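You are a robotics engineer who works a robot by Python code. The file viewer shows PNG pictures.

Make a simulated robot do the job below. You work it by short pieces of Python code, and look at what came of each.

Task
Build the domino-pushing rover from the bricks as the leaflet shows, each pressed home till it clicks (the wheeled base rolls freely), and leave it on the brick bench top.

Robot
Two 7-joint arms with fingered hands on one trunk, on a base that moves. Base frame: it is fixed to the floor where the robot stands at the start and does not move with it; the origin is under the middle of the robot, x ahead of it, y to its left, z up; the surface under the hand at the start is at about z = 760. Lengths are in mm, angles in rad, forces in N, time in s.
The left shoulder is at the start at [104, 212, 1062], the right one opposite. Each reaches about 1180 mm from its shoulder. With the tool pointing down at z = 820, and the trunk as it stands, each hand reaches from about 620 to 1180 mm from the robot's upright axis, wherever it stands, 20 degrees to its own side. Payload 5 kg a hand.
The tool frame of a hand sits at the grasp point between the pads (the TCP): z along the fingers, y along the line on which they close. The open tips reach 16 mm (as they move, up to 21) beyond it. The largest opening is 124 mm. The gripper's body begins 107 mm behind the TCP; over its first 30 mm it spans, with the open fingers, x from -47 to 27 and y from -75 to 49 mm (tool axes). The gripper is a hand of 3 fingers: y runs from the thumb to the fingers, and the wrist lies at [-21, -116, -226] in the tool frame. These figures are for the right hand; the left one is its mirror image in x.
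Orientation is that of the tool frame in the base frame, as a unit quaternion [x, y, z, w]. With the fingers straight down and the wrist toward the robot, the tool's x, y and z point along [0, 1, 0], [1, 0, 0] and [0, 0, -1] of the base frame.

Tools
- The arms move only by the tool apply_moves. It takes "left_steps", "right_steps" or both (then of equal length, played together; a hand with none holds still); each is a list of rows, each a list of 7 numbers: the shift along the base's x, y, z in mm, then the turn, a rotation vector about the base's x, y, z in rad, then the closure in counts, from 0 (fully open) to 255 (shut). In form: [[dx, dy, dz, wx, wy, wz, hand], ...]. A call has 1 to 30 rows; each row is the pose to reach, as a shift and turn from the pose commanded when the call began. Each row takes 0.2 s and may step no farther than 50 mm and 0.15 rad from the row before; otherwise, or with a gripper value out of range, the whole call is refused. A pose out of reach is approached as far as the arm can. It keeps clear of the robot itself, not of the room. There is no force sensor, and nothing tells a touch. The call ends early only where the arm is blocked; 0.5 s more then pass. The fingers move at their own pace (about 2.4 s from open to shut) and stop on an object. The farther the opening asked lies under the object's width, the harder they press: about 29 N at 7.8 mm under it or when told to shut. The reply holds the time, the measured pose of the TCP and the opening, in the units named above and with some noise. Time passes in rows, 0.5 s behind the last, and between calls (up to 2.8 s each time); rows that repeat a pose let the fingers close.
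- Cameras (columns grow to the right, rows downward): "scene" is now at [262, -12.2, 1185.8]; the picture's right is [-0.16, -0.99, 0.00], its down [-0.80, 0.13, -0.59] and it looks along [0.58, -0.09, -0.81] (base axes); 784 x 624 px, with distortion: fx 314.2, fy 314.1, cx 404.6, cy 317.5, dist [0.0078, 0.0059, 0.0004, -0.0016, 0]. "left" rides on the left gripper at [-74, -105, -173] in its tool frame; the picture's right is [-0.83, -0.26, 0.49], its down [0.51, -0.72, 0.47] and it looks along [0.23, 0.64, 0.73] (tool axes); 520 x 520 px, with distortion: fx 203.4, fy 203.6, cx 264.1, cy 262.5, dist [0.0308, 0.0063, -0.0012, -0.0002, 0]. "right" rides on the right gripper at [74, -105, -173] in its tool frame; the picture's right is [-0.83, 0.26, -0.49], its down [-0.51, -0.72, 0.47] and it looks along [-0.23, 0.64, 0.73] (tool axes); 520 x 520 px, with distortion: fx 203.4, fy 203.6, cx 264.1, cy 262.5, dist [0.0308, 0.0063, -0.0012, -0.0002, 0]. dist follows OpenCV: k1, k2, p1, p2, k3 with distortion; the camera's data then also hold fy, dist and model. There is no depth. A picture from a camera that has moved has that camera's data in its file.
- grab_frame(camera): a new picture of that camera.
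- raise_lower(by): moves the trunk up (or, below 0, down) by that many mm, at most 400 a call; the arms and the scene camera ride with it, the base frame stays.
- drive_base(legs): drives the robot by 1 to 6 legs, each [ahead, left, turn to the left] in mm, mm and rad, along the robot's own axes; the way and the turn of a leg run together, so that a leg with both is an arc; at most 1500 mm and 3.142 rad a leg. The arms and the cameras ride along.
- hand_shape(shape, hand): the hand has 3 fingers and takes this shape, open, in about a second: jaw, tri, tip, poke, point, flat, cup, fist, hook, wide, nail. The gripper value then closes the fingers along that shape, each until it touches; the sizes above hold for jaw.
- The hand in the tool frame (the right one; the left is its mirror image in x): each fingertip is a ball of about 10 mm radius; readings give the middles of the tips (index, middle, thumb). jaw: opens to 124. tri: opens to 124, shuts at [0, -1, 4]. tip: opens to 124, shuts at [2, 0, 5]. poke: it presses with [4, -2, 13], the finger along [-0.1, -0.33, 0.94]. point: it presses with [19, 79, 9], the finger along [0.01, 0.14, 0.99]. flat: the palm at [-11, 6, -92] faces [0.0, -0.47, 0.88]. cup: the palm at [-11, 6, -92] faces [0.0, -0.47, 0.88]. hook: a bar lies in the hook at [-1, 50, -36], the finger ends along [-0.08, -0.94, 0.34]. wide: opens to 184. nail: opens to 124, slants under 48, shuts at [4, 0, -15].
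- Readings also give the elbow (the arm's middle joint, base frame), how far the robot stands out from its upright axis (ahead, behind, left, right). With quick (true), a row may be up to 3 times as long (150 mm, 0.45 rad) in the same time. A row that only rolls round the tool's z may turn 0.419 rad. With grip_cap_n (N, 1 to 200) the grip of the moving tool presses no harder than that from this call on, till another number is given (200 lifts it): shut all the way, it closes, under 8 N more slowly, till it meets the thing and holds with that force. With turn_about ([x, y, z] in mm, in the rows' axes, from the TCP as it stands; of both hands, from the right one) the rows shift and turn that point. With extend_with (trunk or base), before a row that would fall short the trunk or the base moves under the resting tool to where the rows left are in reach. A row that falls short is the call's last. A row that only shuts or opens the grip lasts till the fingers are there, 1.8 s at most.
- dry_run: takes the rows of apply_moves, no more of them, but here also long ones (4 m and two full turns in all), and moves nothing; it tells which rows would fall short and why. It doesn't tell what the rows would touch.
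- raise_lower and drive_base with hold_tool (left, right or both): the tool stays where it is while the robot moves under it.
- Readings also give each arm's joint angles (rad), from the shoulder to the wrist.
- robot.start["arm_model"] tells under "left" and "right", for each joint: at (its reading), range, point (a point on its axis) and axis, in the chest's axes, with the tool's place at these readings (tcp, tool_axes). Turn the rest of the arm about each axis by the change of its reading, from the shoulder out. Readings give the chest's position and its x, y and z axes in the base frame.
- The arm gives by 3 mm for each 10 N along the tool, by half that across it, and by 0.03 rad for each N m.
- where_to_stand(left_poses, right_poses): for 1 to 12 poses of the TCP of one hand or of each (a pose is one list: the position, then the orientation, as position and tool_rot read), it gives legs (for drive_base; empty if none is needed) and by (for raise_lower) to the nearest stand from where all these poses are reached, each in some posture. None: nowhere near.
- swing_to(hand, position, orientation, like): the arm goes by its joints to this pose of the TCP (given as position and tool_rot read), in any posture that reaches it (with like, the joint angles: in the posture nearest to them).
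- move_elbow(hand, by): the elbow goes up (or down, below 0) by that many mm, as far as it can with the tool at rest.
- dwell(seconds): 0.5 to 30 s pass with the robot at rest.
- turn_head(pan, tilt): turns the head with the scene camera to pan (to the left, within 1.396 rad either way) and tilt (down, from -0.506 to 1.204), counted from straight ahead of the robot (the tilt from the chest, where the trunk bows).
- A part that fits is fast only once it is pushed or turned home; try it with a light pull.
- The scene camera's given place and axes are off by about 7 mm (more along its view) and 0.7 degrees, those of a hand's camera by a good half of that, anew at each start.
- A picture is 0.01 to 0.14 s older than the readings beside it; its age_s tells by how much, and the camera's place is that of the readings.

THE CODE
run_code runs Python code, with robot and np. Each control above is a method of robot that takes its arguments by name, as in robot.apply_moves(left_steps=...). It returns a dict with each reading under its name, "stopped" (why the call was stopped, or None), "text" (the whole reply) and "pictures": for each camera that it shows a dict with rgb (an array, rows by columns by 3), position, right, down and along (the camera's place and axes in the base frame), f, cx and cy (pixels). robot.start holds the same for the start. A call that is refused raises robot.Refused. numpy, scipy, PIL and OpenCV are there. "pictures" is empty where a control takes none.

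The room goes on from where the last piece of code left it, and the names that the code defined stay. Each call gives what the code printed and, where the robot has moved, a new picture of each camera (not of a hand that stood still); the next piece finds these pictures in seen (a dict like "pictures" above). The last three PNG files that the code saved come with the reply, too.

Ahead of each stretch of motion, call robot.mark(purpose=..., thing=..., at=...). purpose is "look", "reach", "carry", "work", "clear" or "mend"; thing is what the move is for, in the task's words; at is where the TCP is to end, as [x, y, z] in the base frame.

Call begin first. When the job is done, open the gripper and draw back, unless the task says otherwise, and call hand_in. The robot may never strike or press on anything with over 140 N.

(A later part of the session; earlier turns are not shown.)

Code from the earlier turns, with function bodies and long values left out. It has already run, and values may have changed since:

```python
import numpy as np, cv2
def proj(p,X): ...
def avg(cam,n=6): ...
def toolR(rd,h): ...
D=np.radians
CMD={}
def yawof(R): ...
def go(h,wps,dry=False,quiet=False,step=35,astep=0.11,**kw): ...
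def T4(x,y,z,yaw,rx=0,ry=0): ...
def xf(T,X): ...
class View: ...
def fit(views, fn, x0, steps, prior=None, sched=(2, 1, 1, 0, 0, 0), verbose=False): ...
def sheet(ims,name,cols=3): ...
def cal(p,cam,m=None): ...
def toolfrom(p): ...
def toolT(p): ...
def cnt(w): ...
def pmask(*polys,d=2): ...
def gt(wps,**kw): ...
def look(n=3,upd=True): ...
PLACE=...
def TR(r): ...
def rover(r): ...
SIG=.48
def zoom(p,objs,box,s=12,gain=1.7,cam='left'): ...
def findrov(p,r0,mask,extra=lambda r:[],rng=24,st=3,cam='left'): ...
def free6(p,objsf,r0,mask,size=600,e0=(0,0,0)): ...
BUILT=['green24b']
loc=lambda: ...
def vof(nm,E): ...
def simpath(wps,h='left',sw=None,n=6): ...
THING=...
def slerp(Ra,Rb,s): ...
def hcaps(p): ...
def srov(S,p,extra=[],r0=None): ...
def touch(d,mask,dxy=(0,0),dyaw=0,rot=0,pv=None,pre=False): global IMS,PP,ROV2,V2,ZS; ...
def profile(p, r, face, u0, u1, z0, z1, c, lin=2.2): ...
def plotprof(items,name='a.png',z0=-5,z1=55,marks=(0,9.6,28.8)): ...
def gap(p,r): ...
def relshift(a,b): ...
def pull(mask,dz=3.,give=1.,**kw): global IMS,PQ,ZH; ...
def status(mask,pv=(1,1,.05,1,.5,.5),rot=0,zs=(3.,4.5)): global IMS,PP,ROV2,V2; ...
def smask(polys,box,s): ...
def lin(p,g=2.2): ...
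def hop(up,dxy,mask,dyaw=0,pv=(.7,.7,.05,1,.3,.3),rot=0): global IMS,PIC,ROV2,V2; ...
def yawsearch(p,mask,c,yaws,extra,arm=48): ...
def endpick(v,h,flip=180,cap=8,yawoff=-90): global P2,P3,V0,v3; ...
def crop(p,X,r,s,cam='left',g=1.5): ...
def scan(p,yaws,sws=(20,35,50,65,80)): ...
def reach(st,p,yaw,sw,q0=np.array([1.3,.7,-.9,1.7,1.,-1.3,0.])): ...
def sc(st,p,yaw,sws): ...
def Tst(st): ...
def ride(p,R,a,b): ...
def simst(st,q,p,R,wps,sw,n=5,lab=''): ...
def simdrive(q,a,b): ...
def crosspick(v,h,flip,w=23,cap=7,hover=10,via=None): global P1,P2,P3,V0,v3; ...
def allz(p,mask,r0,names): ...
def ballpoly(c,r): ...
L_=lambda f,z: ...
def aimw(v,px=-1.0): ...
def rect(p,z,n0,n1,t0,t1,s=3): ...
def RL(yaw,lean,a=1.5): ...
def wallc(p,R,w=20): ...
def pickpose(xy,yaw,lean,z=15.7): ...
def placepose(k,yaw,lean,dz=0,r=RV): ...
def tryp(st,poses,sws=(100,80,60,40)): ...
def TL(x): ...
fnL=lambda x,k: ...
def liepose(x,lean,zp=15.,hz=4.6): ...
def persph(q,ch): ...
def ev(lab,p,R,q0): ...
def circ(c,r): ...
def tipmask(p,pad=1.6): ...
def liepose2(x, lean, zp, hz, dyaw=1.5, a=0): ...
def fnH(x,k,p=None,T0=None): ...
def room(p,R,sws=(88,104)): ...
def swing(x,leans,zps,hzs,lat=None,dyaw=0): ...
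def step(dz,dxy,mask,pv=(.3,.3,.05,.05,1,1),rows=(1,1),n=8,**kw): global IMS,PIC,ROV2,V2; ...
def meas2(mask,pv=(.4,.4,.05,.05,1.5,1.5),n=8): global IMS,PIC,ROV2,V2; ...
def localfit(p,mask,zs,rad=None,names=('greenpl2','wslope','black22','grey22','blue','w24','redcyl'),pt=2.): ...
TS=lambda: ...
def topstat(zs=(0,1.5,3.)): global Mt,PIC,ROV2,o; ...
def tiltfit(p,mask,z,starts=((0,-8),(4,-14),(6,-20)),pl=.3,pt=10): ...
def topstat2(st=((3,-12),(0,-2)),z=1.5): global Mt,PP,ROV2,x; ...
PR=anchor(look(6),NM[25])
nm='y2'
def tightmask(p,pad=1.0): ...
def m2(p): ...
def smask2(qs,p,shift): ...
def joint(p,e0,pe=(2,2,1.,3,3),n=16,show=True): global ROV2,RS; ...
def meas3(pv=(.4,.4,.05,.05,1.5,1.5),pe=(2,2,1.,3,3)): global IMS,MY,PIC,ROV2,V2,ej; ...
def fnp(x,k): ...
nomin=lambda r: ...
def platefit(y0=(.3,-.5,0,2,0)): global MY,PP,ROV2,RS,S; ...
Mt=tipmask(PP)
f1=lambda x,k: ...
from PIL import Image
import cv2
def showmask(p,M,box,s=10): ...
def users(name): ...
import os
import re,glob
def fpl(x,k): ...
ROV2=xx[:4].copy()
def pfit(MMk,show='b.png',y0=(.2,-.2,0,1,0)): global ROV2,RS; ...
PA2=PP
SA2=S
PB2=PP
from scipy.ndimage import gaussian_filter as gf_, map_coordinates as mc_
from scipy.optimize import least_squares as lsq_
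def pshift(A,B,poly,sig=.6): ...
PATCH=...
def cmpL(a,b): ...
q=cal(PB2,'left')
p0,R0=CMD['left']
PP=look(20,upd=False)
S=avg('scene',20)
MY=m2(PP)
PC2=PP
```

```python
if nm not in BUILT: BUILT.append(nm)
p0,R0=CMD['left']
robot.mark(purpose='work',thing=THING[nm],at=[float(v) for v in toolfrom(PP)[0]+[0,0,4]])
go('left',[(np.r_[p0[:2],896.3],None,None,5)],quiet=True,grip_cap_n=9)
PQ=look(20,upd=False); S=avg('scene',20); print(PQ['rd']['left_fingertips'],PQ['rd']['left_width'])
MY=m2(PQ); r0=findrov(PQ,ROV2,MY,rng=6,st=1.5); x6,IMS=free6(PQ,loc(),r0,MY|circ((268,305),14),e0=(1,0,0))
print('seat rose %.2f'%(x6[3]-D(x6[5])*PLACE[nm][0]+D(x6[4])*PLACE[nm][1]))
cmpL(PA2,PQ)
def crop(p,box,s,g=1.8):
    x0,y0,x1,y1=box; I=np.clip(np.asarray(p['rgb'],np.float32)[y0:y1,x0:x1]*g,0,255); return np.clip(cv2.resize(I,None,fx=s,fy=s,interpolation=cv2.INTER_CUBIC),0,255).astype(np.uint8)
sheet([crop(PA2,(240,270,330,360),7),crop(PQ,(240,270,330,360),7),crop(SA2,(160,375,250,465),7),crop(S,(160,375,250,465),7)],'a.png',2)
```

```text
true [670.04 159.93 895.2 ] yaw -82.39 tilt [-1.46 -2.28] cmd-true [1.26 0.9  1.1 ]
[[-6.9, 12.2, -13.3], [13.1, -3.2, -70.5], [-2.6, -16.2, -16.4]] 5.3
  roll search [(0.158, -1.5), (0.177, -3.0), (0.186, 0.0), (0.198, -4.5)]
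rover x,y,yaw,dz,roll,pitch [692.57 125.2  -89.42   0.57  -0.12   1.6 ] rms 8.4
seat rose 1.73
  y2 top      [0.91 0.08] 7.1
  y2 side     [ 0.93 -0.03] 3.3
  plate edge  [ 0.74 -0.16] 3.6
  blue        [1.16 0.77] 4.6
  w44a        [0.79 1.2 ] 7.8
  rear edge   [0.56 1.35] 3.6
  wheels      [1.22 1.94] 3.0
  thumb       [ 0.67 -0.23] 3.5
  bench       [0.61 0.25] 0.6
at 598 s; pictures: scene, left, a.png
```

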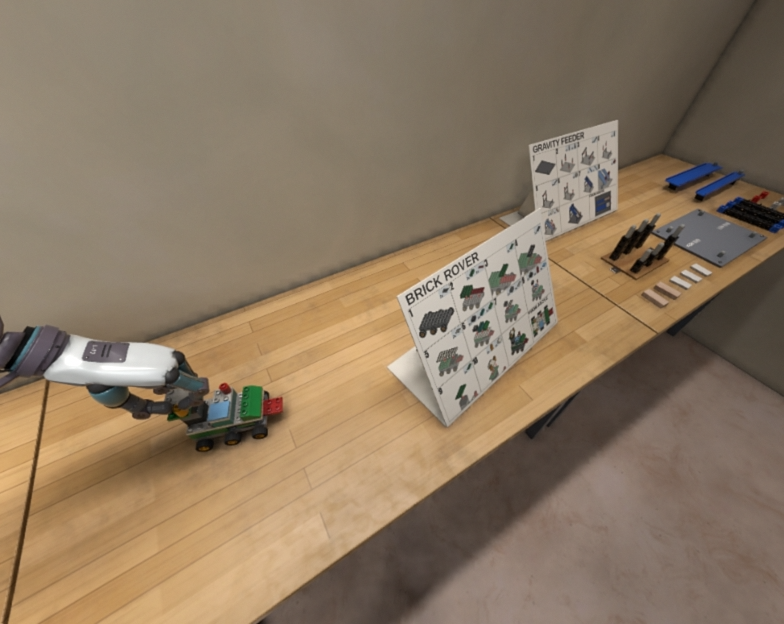

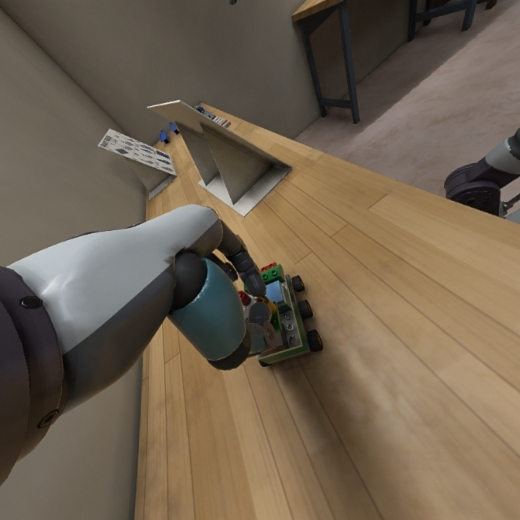

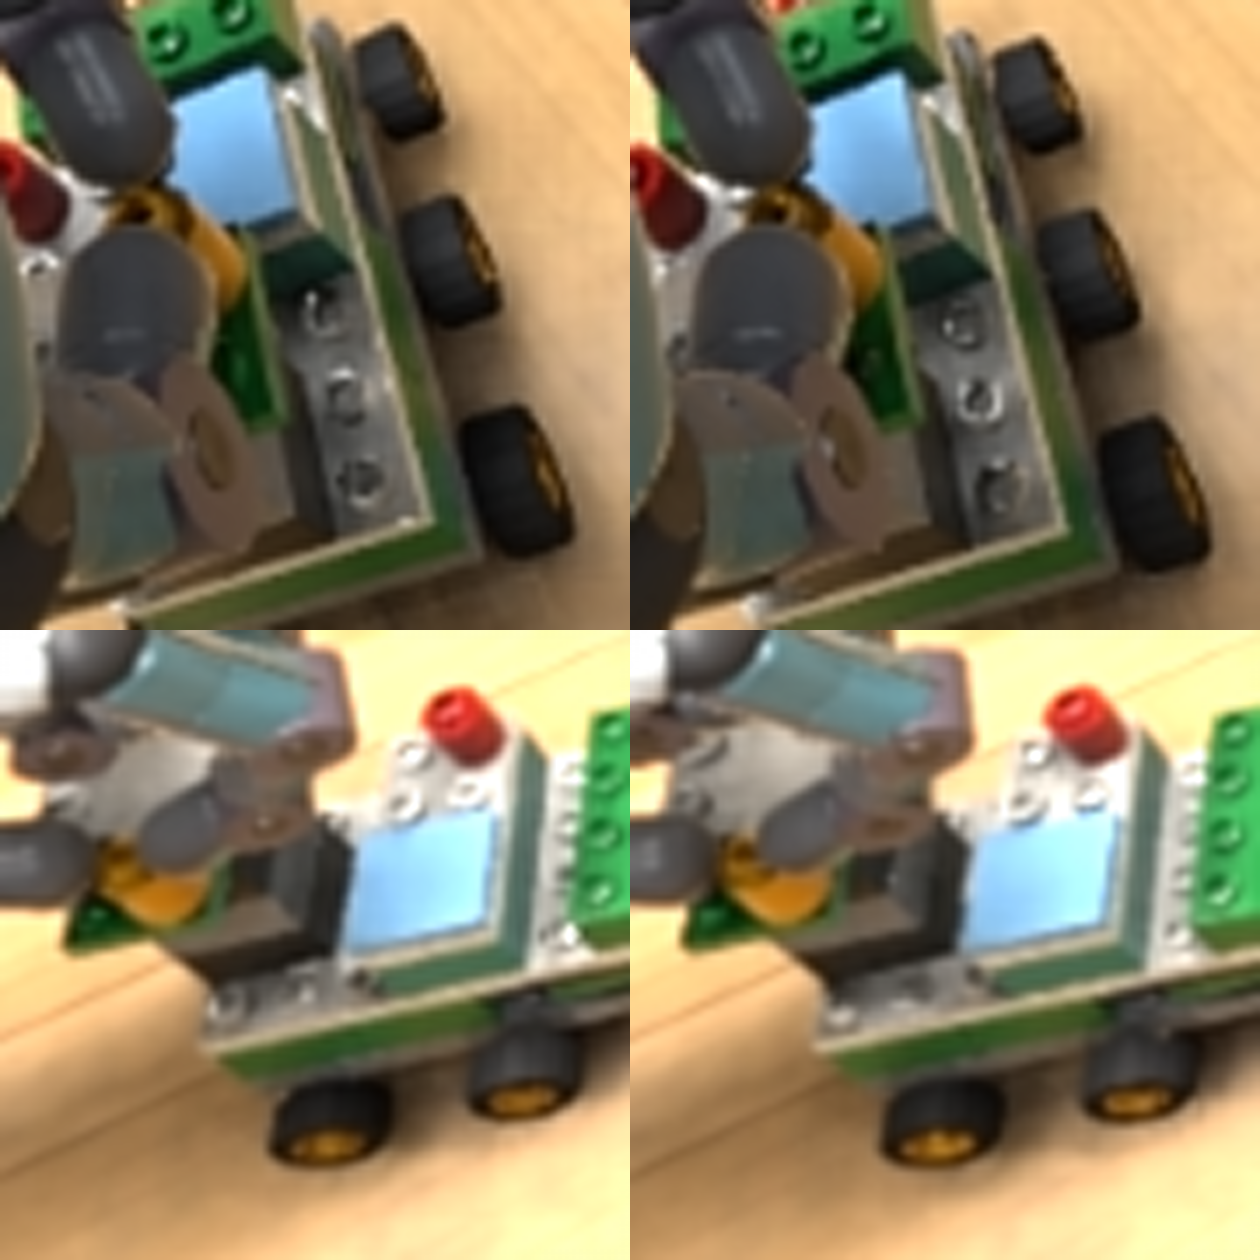

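```python
print(PR['rd']['robot x, y, heading'],PQ['rd']['robot x, y, heading']); tR,RR=toolfrom(PR); print(tR,yawof(RR),RR.round(3))
p0,R0=CMD['left']
for yaw,pp in ((-25,[745,190,944]),(-50,[745,190,944]),(-60,[755,185,930]),(-82,[760,175,935])):
    print(yaw); Rv=RL(yaw,0)
    simpath([(np.r_[p0[:2],893.3],R0),(np.r_[p0[:2]+[-5,0],915],R0),(np.r_[p0[:2]+[10,3],940],slerp(R0,Rv,.2)),(pp,Rv)])
```

```text
[81.4, -52.4, 0.002] [145.8, -63.2, -0.434]
[745.37 190.8  944.43] -24.64676704525841 [[ 0.42  0.91  0.03]
 [ 0.91 -0.42 -0.01]
 [ 0.    0.03 -1.  ]]
-25
  sim [671.3  160.83 893.3 ] True [ 1.63  1.89 -1.64  2.27  1.99 -0.67 -0.96] sw 109 leaf/wall/bench/rover [312. 215. 297. 175.]
  sim [666.3  160.83 915.  ] True [ 1.64  1.92 -1.61  2.3   2.   -0.71 -0.94] sw 108 leaf/wall/bench/rover [310. 216. 301. 179.]
  sim [681.3  163.83 940.  ] True [ 1.54  1.96 -1.48  2.34  1.92 -0.61 -0.69] sw 109 leaf/wall/bench/rover [309. 221. 323. 199.]
  sim [745. 190. 944.] True [ 1.51  1.96 -1.45  2.42  0.91 -0.65  0.82] sw 109 leaf/wall/bench/rover [317. 175. 346. 217.]
-50
  sim [671.3  160.83 893.3 ] True [ 1.63  1.89 -1.64  2.27  1.99 -0.67 -0.96] sw 109 leaf/wall/bench/rover [312. 215. 297. 175.]
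  sim [666.3  160.83 915.  ] True [ 1.64  1.92 -1.61  2.3   2.   -0.71 -0.94] sw 108 leaf/wall/bench/rover [310. 216. 301. 179.]
  sim [681.3  163.83 940.  ] True [ 1.55  1.95 -1.48  2.31  1.99 -0.66 -0.81] sw 108 leaf/wall/bench/rover [309. 219. 323. 199.]
  sim [745. 190. 944.] True [ 1.43  1.96 -1.38  2.29  1.57 -0.49 -0.12] sw 111 leaf/wall/bench/rover [313. 191. 345. 222.]
-60
  sim [671.3  160.83 893.3 ] True [ 1.63  1.89 -1.64  2.27  1.99 -0.67 -0.96] sw 109 leaf/wall/bench/rover [312. 215. 297. 175.]
  sim [666.3  160.83 915.  ] True [ 1.64  1.92 -1.61  2.3   2.   -0.71 -0.94] sw 108 leaf/wall/bench/rover [310. 216. 301. 179.]
  sim [681.3  163.83 940.  ] True [ 1.56  1.94 -1.48  2.3   2.01 -0.69 -0.86] sw 108 leaf/wall/bench/rover [308. 215. 323. 199.]
  sim [755. 185. 930.] True [ 1.49  1.9  -1.43  2.22  1.79 -0.55 -0.47] sw 109 leaf/wall/bench/rover [312. 182. 336. 216.]
-82
  sim [671.3  160.83 893.3 ] True [ 1.63  1.89 -1.64  2.27  1.99 -0.67 -0.96] sw 109 leaf/wall/bench/rover [312. 215. 297. 175.]
  sim [666.3  160.83 915.  ] True [ 1.64  1.92 -1.61  2.3   2.   -0.71 -0.94] sw 108 leaf/wall/bench/rover [310. 216. 301. 179.]
  sim [681.3  163.83 940.  ] True [ 1.56  1.92 -1.48  2.28  2.06 -0.74 -0.95] sw 107 leaf/wall/bench/rover [307. 206. 323. 199.]
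  sim [760. 175. 935.] True [ 1.35  1.82 -1.26  2.1   2.15 -0.74 -1.04] sw 108 leaf/wall/bench/rover [308. 134. 341. 219.]
at 598 s; pictures: none, as the robot has not moved
```

```python
p0,R0=CMD['left']; PV=np.array([780.,186.,926.])
robot.mark(purpose='clear',thing=THING[nm],at=[float(v) for v in PV])
go('left',[(np.r_[p0[0]-.6,p0[1],893.0],None,None,4),(None,None,cnt(21.5))],quiet=True,grip_cap_n=9)
go('left',[(np.r_[p0[0]-3,p0[1]+.5,903],None,None,11),(np.r_[p0[0]-2,p0[1]+1,922],None,None,20),(np.r_[p0[0]+25,p0[1]+7,932],None,None,30),(PV,None,None,35)],quiet=True)
PV1=look(30); S=avg('scene',20); SV1=S
MV=tipmask(PV1,3); r=findrov(PV1,ROV2,MV,rng=10,st=1); x6,_=free6(PV1,lambda:0,r,MV) if False else free6(PV1,loc(),r,MV); ROV2=x6[:4].copy()
u=proj(cal(PV1,'left'),xf(TR(ROV2),[-30,0,60])[None])[0].astype(int); print(u)
sheet(zoom(PV1,nomin(ROV2),(u[0]-55,u[1]-60,u[0]+55,u[1]+50),s=9,gain=1.3),'a.png',2)
```

```text
true [777.76 185.68 926.05] yaw -82.39 tilt [-1.56 -2.25] cmd-true [ 2.24  0.32 -0.05]
  roll search [(0.588, 0.0), (0.618, -1.0), (0.64, 1.0), (0.667, -2.0)]
rover x,y,yaw,dz,roll,pitch [691.41 122.95 -88.59   0.64   0.76   0.08] rms 12.2
[344 283]
at 601 s; pictures: scene, left, a.png
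```

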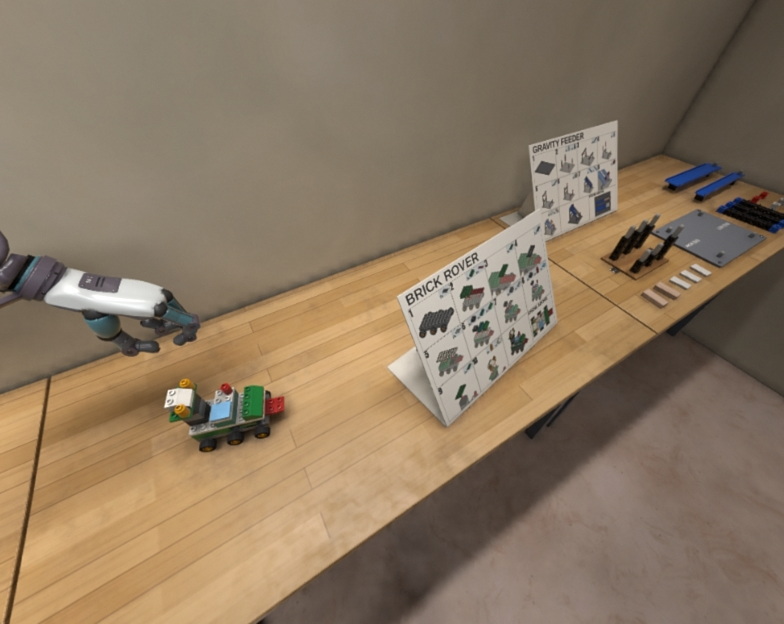

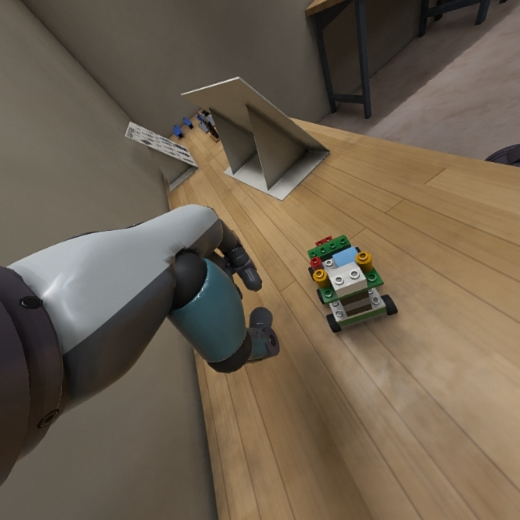

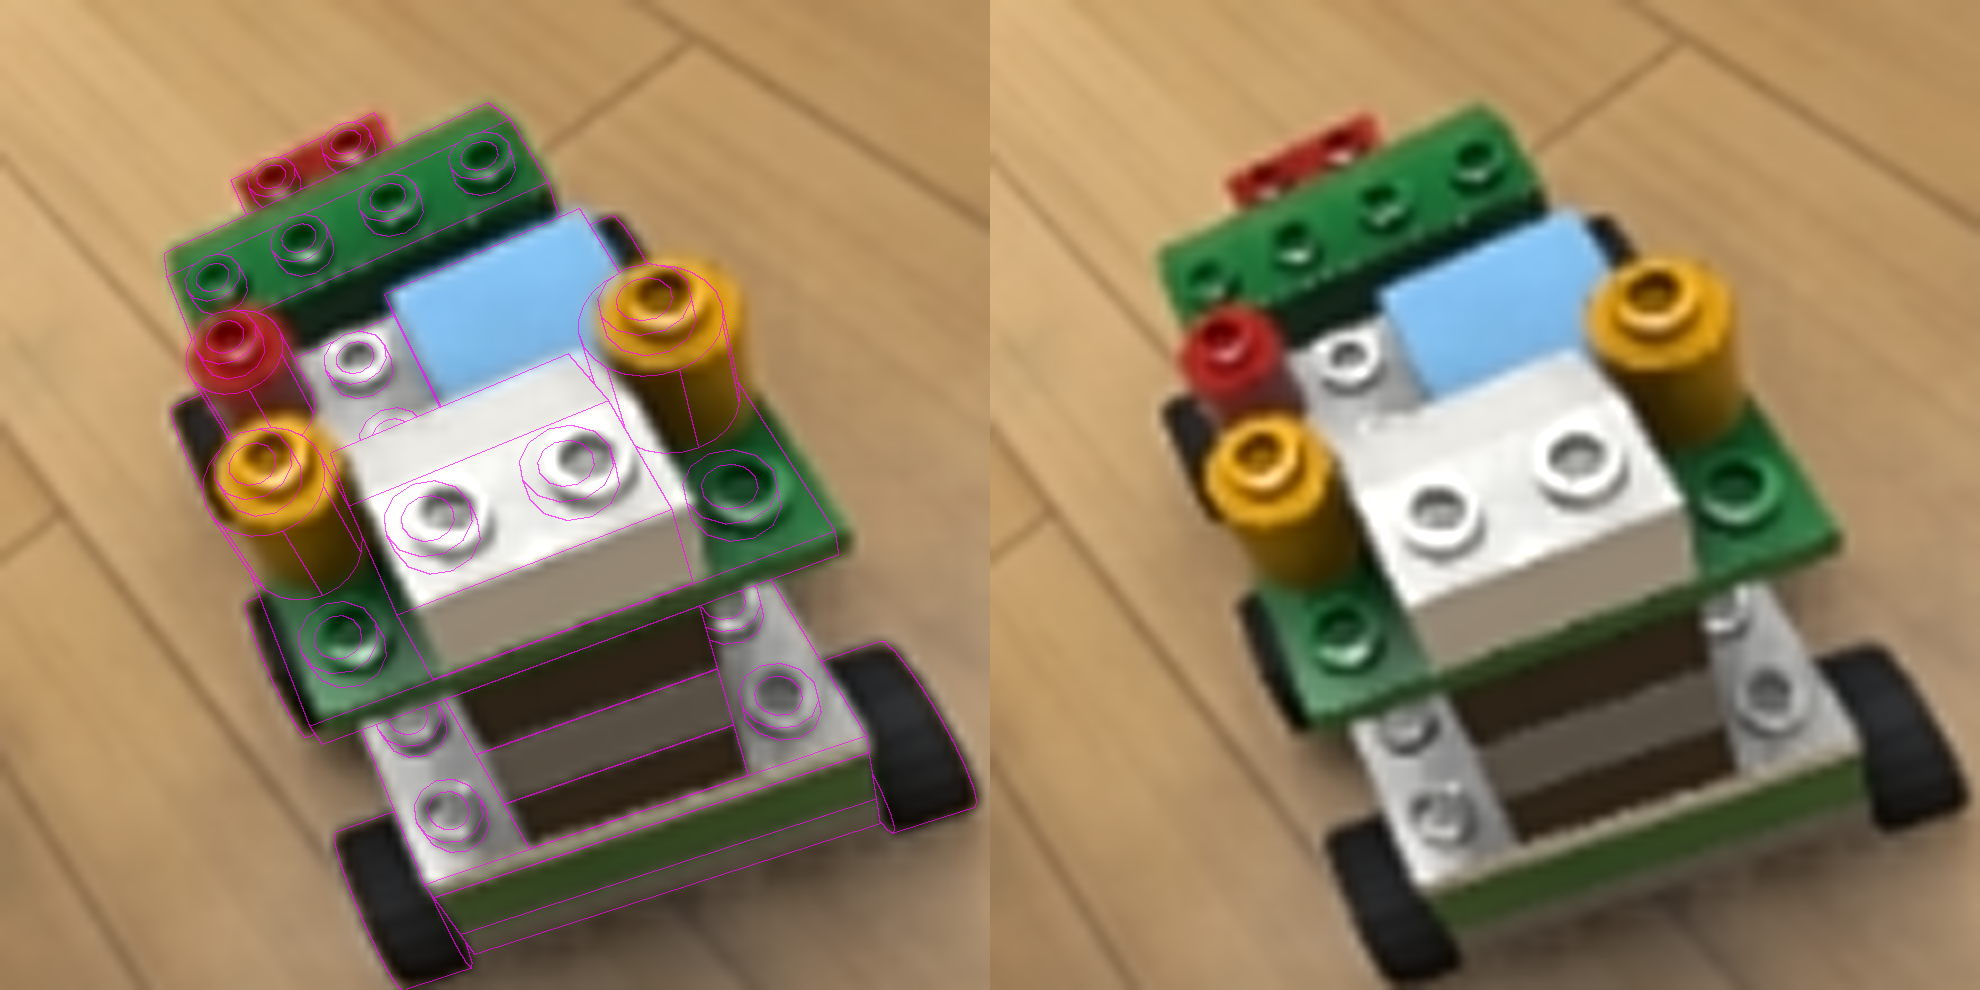

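```python
TW=['dg22','grey22','black22','greenpl2','wslope','y1','y2']
def ftw(x,k):
    T0=TR(x[:4])@T4(0,0,0,0,D(x[4]),D(x[5]))
    o=[('base',T0)]
    for n in BUILT:
        T=T0@T4(*PLACE[n],0)
        if n in TW:
            i=6+4*TW.index(n); T=T@T4(x[i],x[i+1],x[i+2],0,D(x[i+3]),0)
        o.append((n,T))
    return o
def twfit(p,mask,r,cam='left',show='a.png',sig=None):
    x0=np.r_[r[:4],0,0,np.zeros(28)]; v=View(cal(p,cam),ftw(x0,0),mask=mask,sig=SIG if sig is None else sig,pad=6,SS=8)
    x,sd=fit([v],ftw,x0,(.3,)*4+(.3,.3)+(.3,.3,.3,1)*7,prior=np.r_[3,3,2,1.5,.3,.3,[.3,2,.5,2]*7],sched=(1,1,0,0,0,0,0))
    print(np.round(x[:6],2),np.round(sd[:6],2),'cost %.3f'%v.cost)
    for i,n in enumerate(TW): print('  %-9s dx,dy,dz,roll'%n,np.round(x[6+4*i:10+4*i],2),np.round(sd[6+4*i:10+4*i],2))
    u=proj(cal(p,cam),xf(TR(x[:4]),[-30,0,60])[None])[0].astype(int)
    sheet(zoom(p,ftw(x,0),(u[0]-55,u[1]-60,u[0]+55,u[1]+50),s=9,gain=1.5,cam=cam),show,2); return x
print([ (n,) for n,_ in rover(ROV2)][:3]); xT=twfit(PV1,MV,ROV2)
```

```text
[('base',), ('green24b',), ('green24a',)]
[691.09 123.48 -88.79   1.44   0.06   0.25] [0.03 0.06 0.03 0.1  0.03 0.03] cost 0.311
  dg22      dx,dy,dz,roll [0.06 0.12 0.35 0.95] [0.16 0.13 0.37 0.57]
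  grey22    dx,dy,dz,roll [-0.08 -1.45  0.04  0.67] [0.18 0.29 0.43 1.04]
  black22   dx,dy,dz,roll [ 0.05 -0.62 -0.14  0.71] [0.17 0.15 0.33 0.66]
  greenpl2  dx,dy,dz,roll [ 0.09 -0.96 -0.72  1.57] [0.14 0.08 0.27 0.26]
  wslope    dx,dy,dz,roll [-0.69 -1.43  0.57  1.59] [0.12 0.09 0.21 0.22]
  y1        dx,dy,dz,roll [-0.11 -1.26  0.21  2.16] [0.2  0.2  0.3  0.57]
  y2        dx,dy,dz,roll [-0.45 -1.24 -0.04  0.88] [0.19 0.19 0.29 0.54]
at 601 s; pictures: a.png
```

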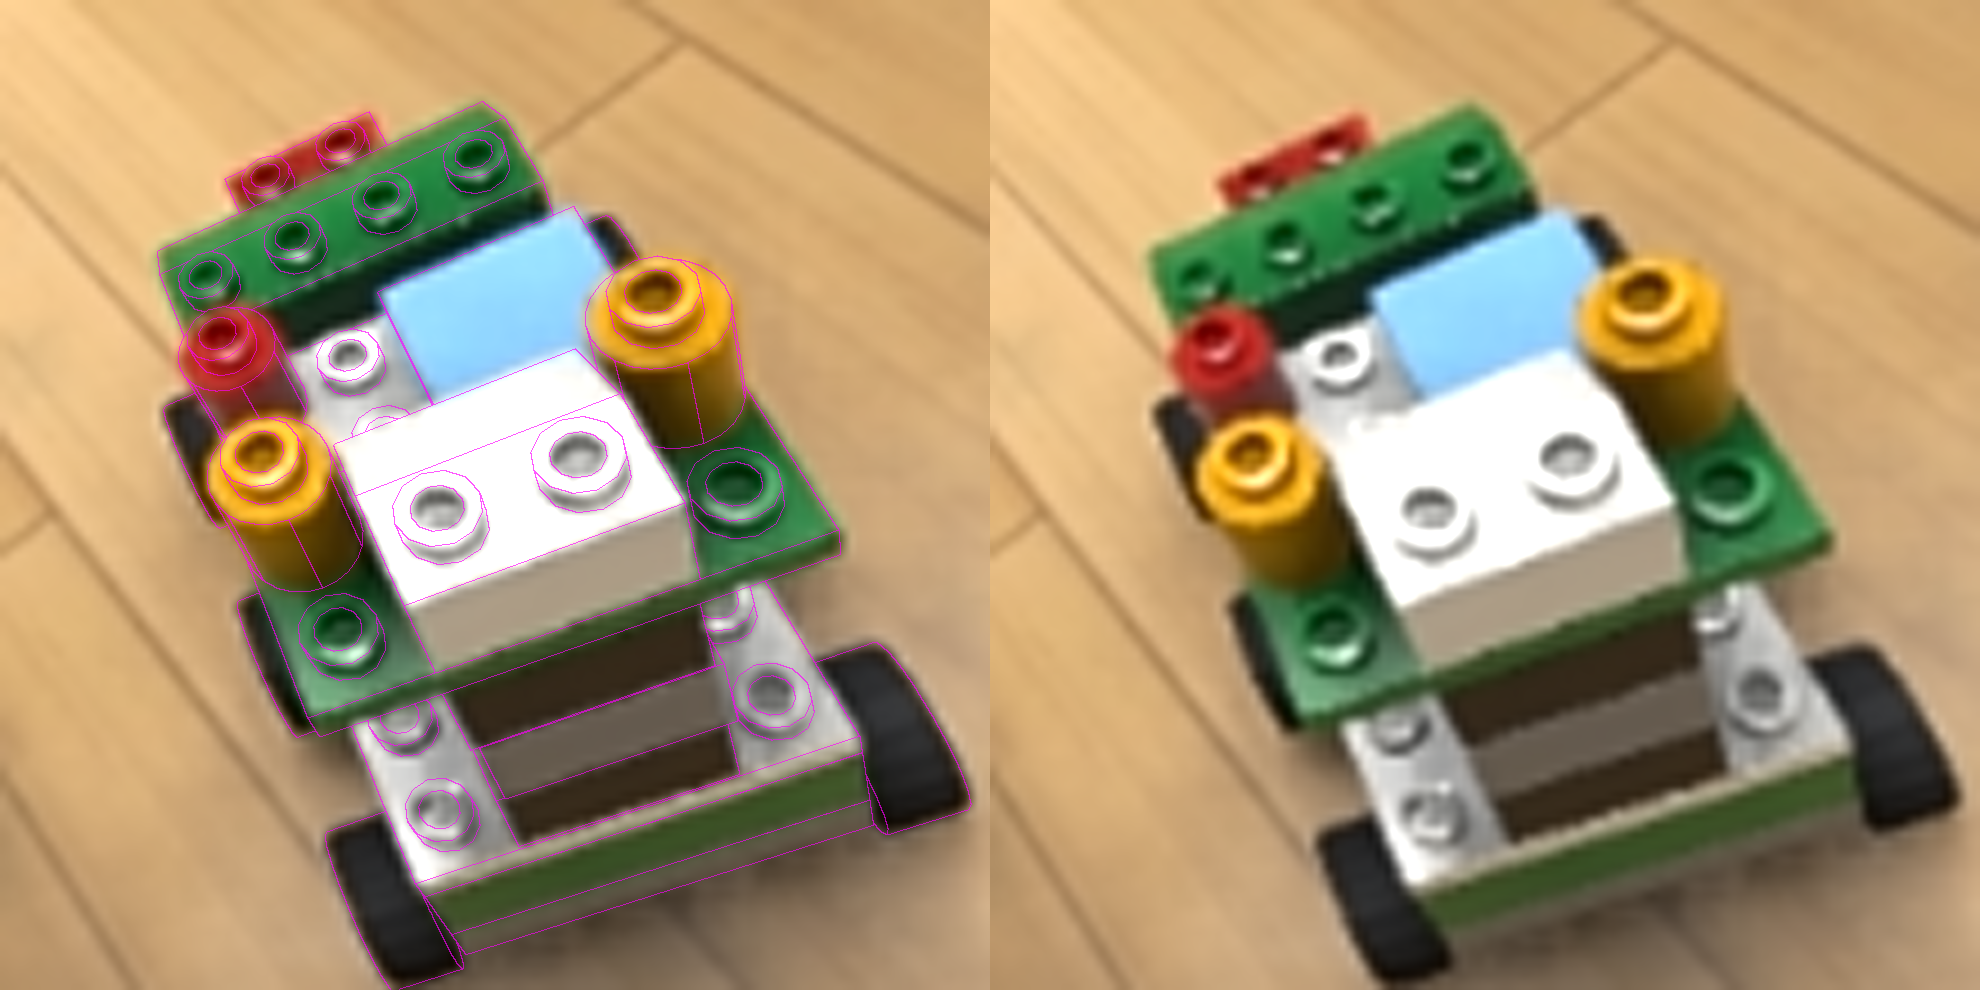

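```python
CH=['dg22','grey22','black22','greenpl2']
def fch(x,k,skip=()):
    T0=TR(x[:4])@T4(0,0,0,0,D(x[4]),D(x[5])); o=[('base',T0)]; Tm={}; A=T0
    for i,n in enumerate(CH):
        P_=np.array(PLACE[n]); A=A@T4(*P_,0)@T4(0,0,x[8+3*i],0,D(x[6+3*i]),D(x[7+3*i]))@T4(*(-P_),0); Tm[n]=A
    for n in BUILT:
        if n in skip: continue
        o.append((n,(Tm[n] if n in Tm else A if n in ('wslope','y1','y2') else T0)@T4(*PLACE[n],0)))
    return o
def chfit(p,mask,r,pri,skip=(),cam='left',lab='',sig=None):
    fn=lambda x,k:fch(x,k,skip); x0=np.r_[r[:4],0,0,np.zeros(12)]; v=View(cal(p,cam),fn(x0,0),mask=mask,sig=SIG if sig is None else sig,pad=6,SS=6)
    x,sd=fit([v],fn,x0,(.3,)*6+(.5,.5,.3)*4,prior=np.r_[3,3,2,1.5,.3,.3,pri],sched=(1,1,0,0,0,0))
    print(lab,np.round(x[:6],2),'cost %.4f'%v.cost,'\n   roll',np.round(x[6::3],2),np.round(sd[6::3],2),'pitch',np.round(x[7::3],2),'dz',np.round(x[8::3],2)); return x
r=xT[:4]
for j in range(4):
    pri=np.full((4,3),.01); pri[j]=[3,1,.3]; chfit(PV1,MV,r,pri.ravel(),lab=CH[j])
chfit(PV1,MV,r,np.tile([1,.5,.2],4),lab='all')
MkR=tipmask(PR,2.5); pri=np.full((4,3),.01); pri[0]=[3,1,.3]
chfit(PR,MkR,[692.13,122.33,-89.27,.23],pri.ravel(),skip=('y2',),lab='before, dg22')
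```

```text
dg22 [691.06 123.24 -88.8    1.07  -0.02   0.28] cost 0.3296 
   roll [1.41 0.   0.   0.  ] [0.06 0.01 0.01 0.01] pitch [-0.36 -0.   -0.   -0.  ] dz [ 0.14 -0.   -0.   -0.  ]
grey22 [691.09 123.3  -88.73   1.17   0.03   0.29] cost 0.3270 
   roll [-0.    1.73  0.    0.  ] [0.01 0.06 0.01 0.01] pitch [ 0.   -0.48 -0.   -0.  ] dz [ 0.   0.1  0.  -0. ]
black22 [691.13 123.29 -88.62   1.15   0.18   0.25] cost 0.3286 
   roll [ 0.  0.  2. -0.] [0.01 0.01 0.07 0.01] pitch [-0.   -0.   -0.57  0.  ] dz [0.  0.  0.1 0. ]
greenpl2 [691.29 123.29 -88.45   1.17   0.49   0.21] cost 0.3392 
   roll [0.01 0.01 0.   2.06] [0.01 0.01 0.01 0.09] pitch [-0.   -0.   -0.   -0.65] dz [ 0.  0.  0. -0.]
all [691.07 123.41 -88.73   1.32   0.01   0.29] cost 0.3256 
   roll [ 0.55  1.1  -0.49  0.74] [0.13 0.24 0.23 0.17] pitch [-0.03 -0.23  0.11 -0.37] dz [ 0.15 -0.11 -0.01 -0.15]
before, dg22 [692.13 122.25 -89.28   0.23  -0.02  -0.1 ] cost 0.3069 
   roll [ 0.35 -0.   -0.   -0.  ] [0.06 0.01 0.01 0.01] pitch [ 0.06 -0.   -0.   -0.  ] dz [0.46 0.   0.   0.  ]
at 601 s; pictures: none, as the robot has not moved
```

```python
L=[]
for k,v in list(globals().items()):
    if isinstance(v,dict) and 'rgb' in v and 'rd' in v and v['rd'].get('t',0)>500:
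        rd=v['rd']; L.append((rd['t'],k,rd.get('left_position'),rd.get('left_width'),rd.get('left_shape'),rd['left_fingertips'],round(yawof(toolR(rd,'left')))))
L.sort(key=lambda t:t[0])
for l in L: print(l)
import json
fs=sorted(glob.glob('pics/*_left.json'),key=lambda f:int(os.path.basename(f).split('_')[0])); print(len(fs),fs[-1]); print(open(fs[-1]).read()[:900])
```

```text
(513.7, 'P6', [610.8, -104.6, 757.5], 29.9, 'nail', [[-3.7, 23.5, -14.2], [12.7, -4.0, -56.4], [-2.2, -26.3, -15.7]], -31)
(523.4, 'qL', [610.6, -97.8, 765.0], 8.3, 'nail', [[-6.7, 11.6, -13.8], [12.0, -4.4, -68.1], [-2.8, -17.8, -17.0]], -8)
(529.6, 'PG', [607.5, -92.3, 771.0], 7.6, 'nail', [[-5.9, 12.8, -14.3], [12.5, -4.5, -64.8], [-3.0, -16.3, -16.8]], 0)
(533.5, 'PH', [607.6, -92.4, 785.8], 7.8, 'nail', [[-5.9, 12.8, -14.3], [13.2, -3.7, -67.9], [-2.5, -17.8, -15.8]], 0)
(560.3, 'p', [714.5, 165.2, 894.0], 7.6, 'nail', [[-6.1, 13.8, -14.1], [12.1, -3.9, -57.1], [-3.7, -16.0, -16.9]], 28)
(560.3, 'PA', [714.5, 165.2, 894.0], 7.6, 'nail', [[-6.1, 13.8, -14.1], [12.1, -3.9, -57.1], [-3.7, -16.0, -16.9]], 28)
(566.9, 'PR', [745.8, 190.8, 944.1], 21.5, 'nail', [[-4.6, 20.7, -14.2], [12.2, -4.2, -57.1], [-2.7, -21.8, -15.8]], -25)
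(568.8, 'PD', [848.6, -117.8, 945.3], 21.5, 'nail', [[-4.6, 20.7, -14.2], [12.2, -4.2, -57.1], [-2.7, -21.8, -15.8]], -50)
(572.6, 'P1', [1130.2, -385.0, 787.8], 21.5, 'nail', [[-4.6, 20.7, -14.2], [12.2, -4.2, -57.1], [-2.7, -21.8, -15.8]], -60)
(574.4, 'P2', [1129.1, -384.4, 770.5], 21.5, 'nail', [[-4.6, 20.7, -14.2], [12.2, -4.2, -57.1], [-2.7, -21.8, -15.8]], -60)
(576.0, 'P3', [1129.4, -384.2, 772.0], 6.1, 'nail', [[-5.5, 11.9, -14.1], [11.8, -4.9, -65.7], [-3.6, -17.0, -16.0]], -60)
(577.3, 'P4', [1128.1, -385.4, 784.4], 5.6, 'nail', [[-5.1, 11.7, -13.6], [12.3, -3.5, -68.0], [-3.6, -17.0, -16.0]], -60)
(579.8, 'P5', [958.0, -185.2, 798.9], 5.6, 'nail', [[-5.1, 11.7, -13.6], [12.3, -3.5, -68.0], [-3.6, -17.0, -16.0]], -63)
(588.4, 'PIC', [671.7, 157.9, 891.5], 7.6, 'nail', [[-6.3, 11.2, -13.6], [11.9, -2.9, -70.9], [-2.6, -17.0, -16.9]], -82)
(593.4, 'PF0', [669.7, 160.2, 892.9], 21.6, 'nail', [[-4.8, 21.2, -13.8], [12.9, -3.4, -56.0], [-2.4, -21.7, -15.9]], -82)
(595.4, 'PA2', [669.5, 159.9, 894.6], 6.6, 'nail', [[-6.4, 13.1, -13.7], [12.6, -4.6, -62.6], [-2.6, -16.2, -16.4]], -82)
(596.1, 'q', [669.5, 159.8, 891.1], 7.2, 'nail', [[-6.4, 13.1, -13.7], [13.8, -3.2, -69.7], [-2.6, -16.2, -16.4]], -82)
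(596.1, 'PB2', [669.5, 159.8, 891.1], 7.2, 'nail', [[-6.4, 13.1, -13.7], [13.8, -3.2, -69.7], [-2.6, -16.2, -16.4]], -82)
(596.6, 'PP', [669.3, 159.3, 891.0], 7.1, 'nail', [[-6.5, 12.7, -14.5], [13.1, -3.2, -70.5], [-2.6, -16.2, -16.4]], -82)
(596.6, 'PC2', [669.3, 159.3, 891.0], 7.1, 'nail', [[-6.5, 12.7, -14.5], [13.1, -3.2, -70.5], [-2.6, -16.2, -16.4]], -82)
(597.4, 'PQ', [669.7, 159.7, 895.0], 5.3, 'nail', [[-6.9, 12.2, -13.3], [13.1, -3.2, -70.5], [-2.6, -16.2, -16.4]], -82)
(601.1, 'PV1', [777.3, 185.7, 926.3], 22.4, 'nail', [[-4.9, 22.0, -14.5], [13.1, -4.2, -56.5], [-2.9, -21.6, -16.0]], -82)
2680 pics/3650_left.json
{"position": [695.0, 287.0, 1097.2], "right": [-0.8707, 0.1305, -0.4742], "down": [0.3937, 0.7628, -0.5129], "along": [0.2947, -0.6333, -0.7156], "f": 203.4, "cx": 264.1, "cy": 262.5, "fy": 203.6, "dist": [0.0308, 0.0063, -0.0012, -0.0002, 0], "model": "radial", "age_s": 0.024}
at 601 s; pictures: none, as the robot has not moved
```

```python
rows=[];last=None
for f in fs[-700:]:
    j=json.load(open(f)); t_,R_=toolfrom(j)
    if last is None or np.linalg.norm(t_-last)>1.8:
        rows.append((f,t_,yawof(R_),np.degrees([R_[0,2],R_[1,2]]))); last=t_
sel=[r_ for r_ in rows if r_[1][1]>90 and r_[1][2]>870 and r_[2]>-15]
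for r_ in sel: print(r_[0],r_[1].round(1),round(r_[2]),r_[3].round(1))
ims=[]
for r_ in sel[-20:]:
    I=np.array(Image.open(r_[0].replace('.json','.png')).convert('RGB'))[220:380,190:350]; I=cv2.resize(I,None,fx=2.2,fy=2.2,interpolation=cv2.INTER_CUBIC)
    cv2.putText(I,os.path.basename(r_[0])[:4],(5,25),0,.8,(255,255,0),2); ims.append(I)
sheet(ims,'a.png',5)
```

```text
pics/2685_left.json [717.3 174.6 906.4] 28 [2.6 0.5]
pics/2693_left.json [715.1 172.3 898.5] 28 [ 2.2 -0.5]
pics/2703_left.json [715.2 174.6 897.7] 28 [ 2.2 -0.5]
pics/2714_left.json [716.1 172.8 896.3] 28 [ 2.2 -0.5]
pics/2725_left.json [714.9 174.7 897.8] 28 [ 2.2 -0.5]
pics/2755_left.json [714.8 169.9 898.1] 28 [ 4.1 -0.6]
pics/2765_left.json [715.1 165.8 898.2] 28 [ 2.6 -0.1]
pics/2775_left.json [714.6 165.2 895.8] 28 [ 2.6 -0.1]
pics/2801_left.json [713.5 167.2 895.2] 28 [ 2.5 -0. ]
pics/2821_left.json [714.  161.8 909.6] 28 [2.1 0.9]
pics/2843_left.json [712.1 161.9 902.1] 28 [2. 1.]
pics/2879_left.json [712.8 162.2 904.9] 28 [2.1 1. ]
pics/2893_left.json [692.6 149.  903.4] 28 [2.1 0.9]
pics/2905_left.json [694.5 150.4 897.5] 28 [2.3 1.2]
pics/2917_left.json [714.3 164.1 891.2] 28 [2. 1.]
pics/2929_left.json [713.8 165.6 894. ] 28 [2.2 1. ]
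pics/2941_left.json [714.9 166.2 892.5] 28 [2.3 0.9]
pics/2953_left.json [715.  166.2 895.8] 28 [2. 1.]
at 601 s; pictures: a.png
```

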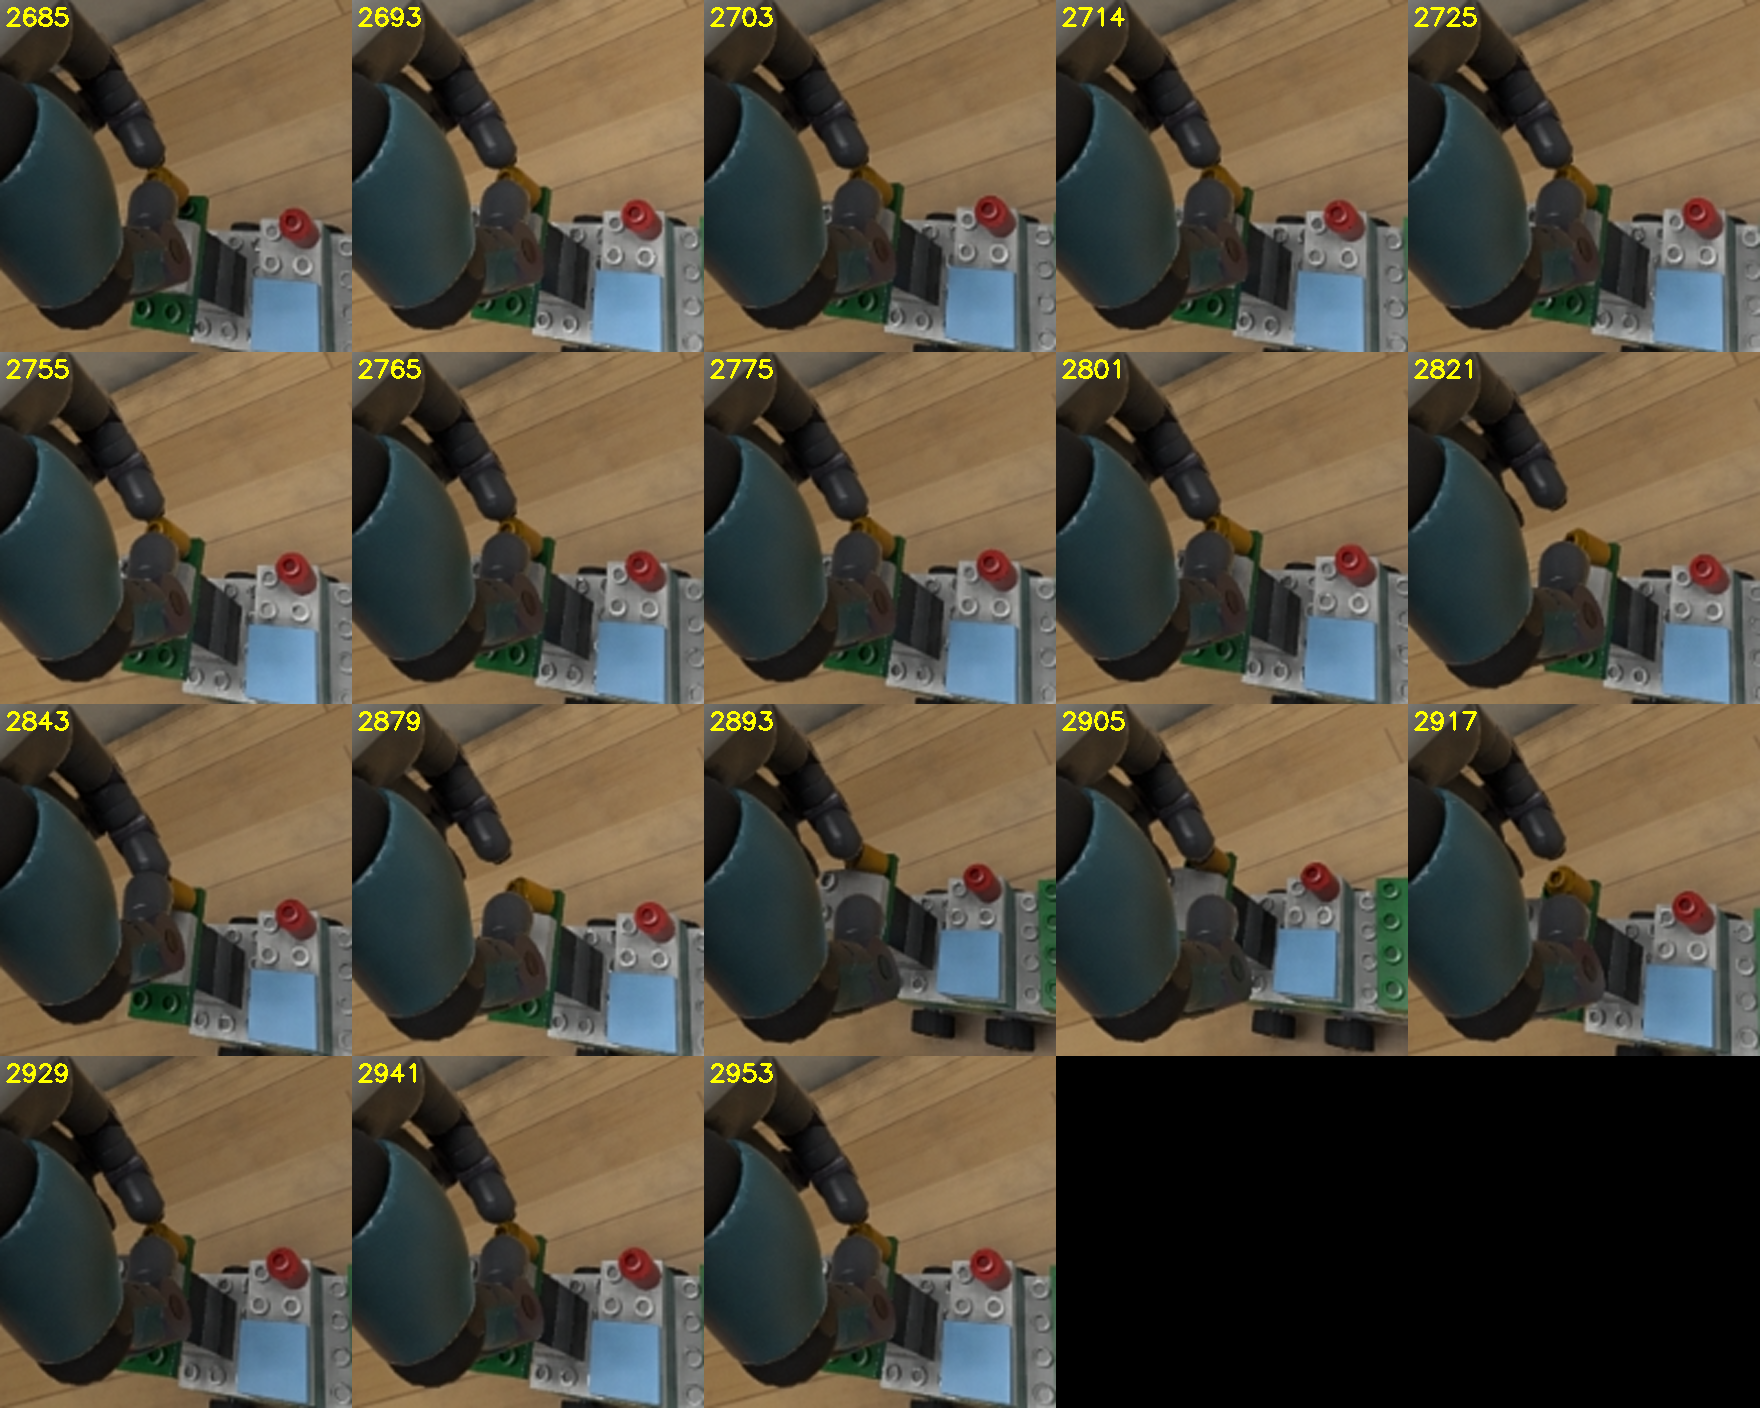

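```python
ROV2=np.array([691.9,123.2,-88.9,0.3]); LEAN=1.4
def y1top(r,lean):  # centre of the fingertip ball resting on the far yellow brick
    P_=np.array(PLACE['dg22']); A=TR(r)@T4(*P_,0)@T4(0,0,0,0,D(lean),0)@T4(*(-P_),0); return xf(A,np.array(PLACE['y1'])+[0,0,32.9])
t,R=toolfrom(PV1); BALL=np.array([-4.8,21.4,-14.1])
tg=y1top(ROV2,LEAN)-R@BALL; print(tg)
simpath([(tg+[0,0,3],CMD['left'][1])])
robot.mark(purpose='mend',thing='rover tower, leaning after the last press',at=[float(v) for v in tg])
gt([(tg+[14,1,14],None,None,28),(tg+[0,0,3.5],None,None,12)],quiet=True,grip_cap_n=30)
PRI=np.full((4,3),.01); PRI[0]=[3,.7,.2]; PRI=PRI.ravel()
def tstat(upd=False,show='a.png'):
    global PP,S,ROV2,LEAN,Mt
    PP=look(20,upd=upd); S=avg('scene',20); Mt=tipmask(PP,1.6)|pmask([(235,322),(250,328),(272,322),(283,345),(275,362),(235,362)]).astype(np.uint8)
    r=findrov(PP,ROV2,Mt,rng=6,st=1); x=chfit(PP,Mt,r,PRI,lab='rover'); ROV2=x[:4].copy(); LEAN=x[6]
    b=xf(toolT(PP),np.array(PP['rd']['left_fingertips'][0],float)); Rr=TR(ROV2)[:3,:3]
    print('   ball minus its rest on y1 (rover axes)',(Rr.T@(b-y1top(ROV2,LEAN))).round(2),' vs upright',(Rr.T@(b-y1top(ROV2,0))).round(2),'index',PP['rd']['left_fingertips'][0],'hand over rover %.2f cmd %.2f'%(toolfrom(PP)[0][2]-ROV2[3],CMD['left'][0][2]))
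    sheet(zoom(PP,nomin(ROV2),(235,245,345,355),s=8,gain=1.6),show,2); return x
x=tstat(upd=True); PT0=PP; ST0=S
```

```text
[714.3  184.88 899.65]
  sim [714.3  184.88 902.65] True [ 1.78  1.86 -1.72  2.16  2.05 -0.78 -1.02] sw 105 leaf/wall/bench/rover [332. 114. 307. 194.]
  true [714.81 184.49 903.6 ] yaw -82.32 tilt [-1.5  -2.25] cmd-true [ 1.72  0.72 -0.5 ]
  roll search [(0.244, 0.0), (0.266, 1.0), (0.291, -1.0), (0.341, 2.0)]
rover [691.96 123.11 -88.66   0.09   0.07   0.28] cost 0.3171 
   roll [1.2 0.  0.  0. ] [0.07 0.01 0.01 0.01] pitch [-0.41 -0.   -0.   -0.  ] dz [-0.11 -0.   -0.   -0.  ]
   ball minus its rest on y1 (rover axes) [1.   0.27 4.66]  vs upright [ 1.   -1.77  5.14] index [-4.9, 22.0, -14.5] hand over rover 903.52 cmd 903.10
at 603 s; pictures: scene, left, a.png
```

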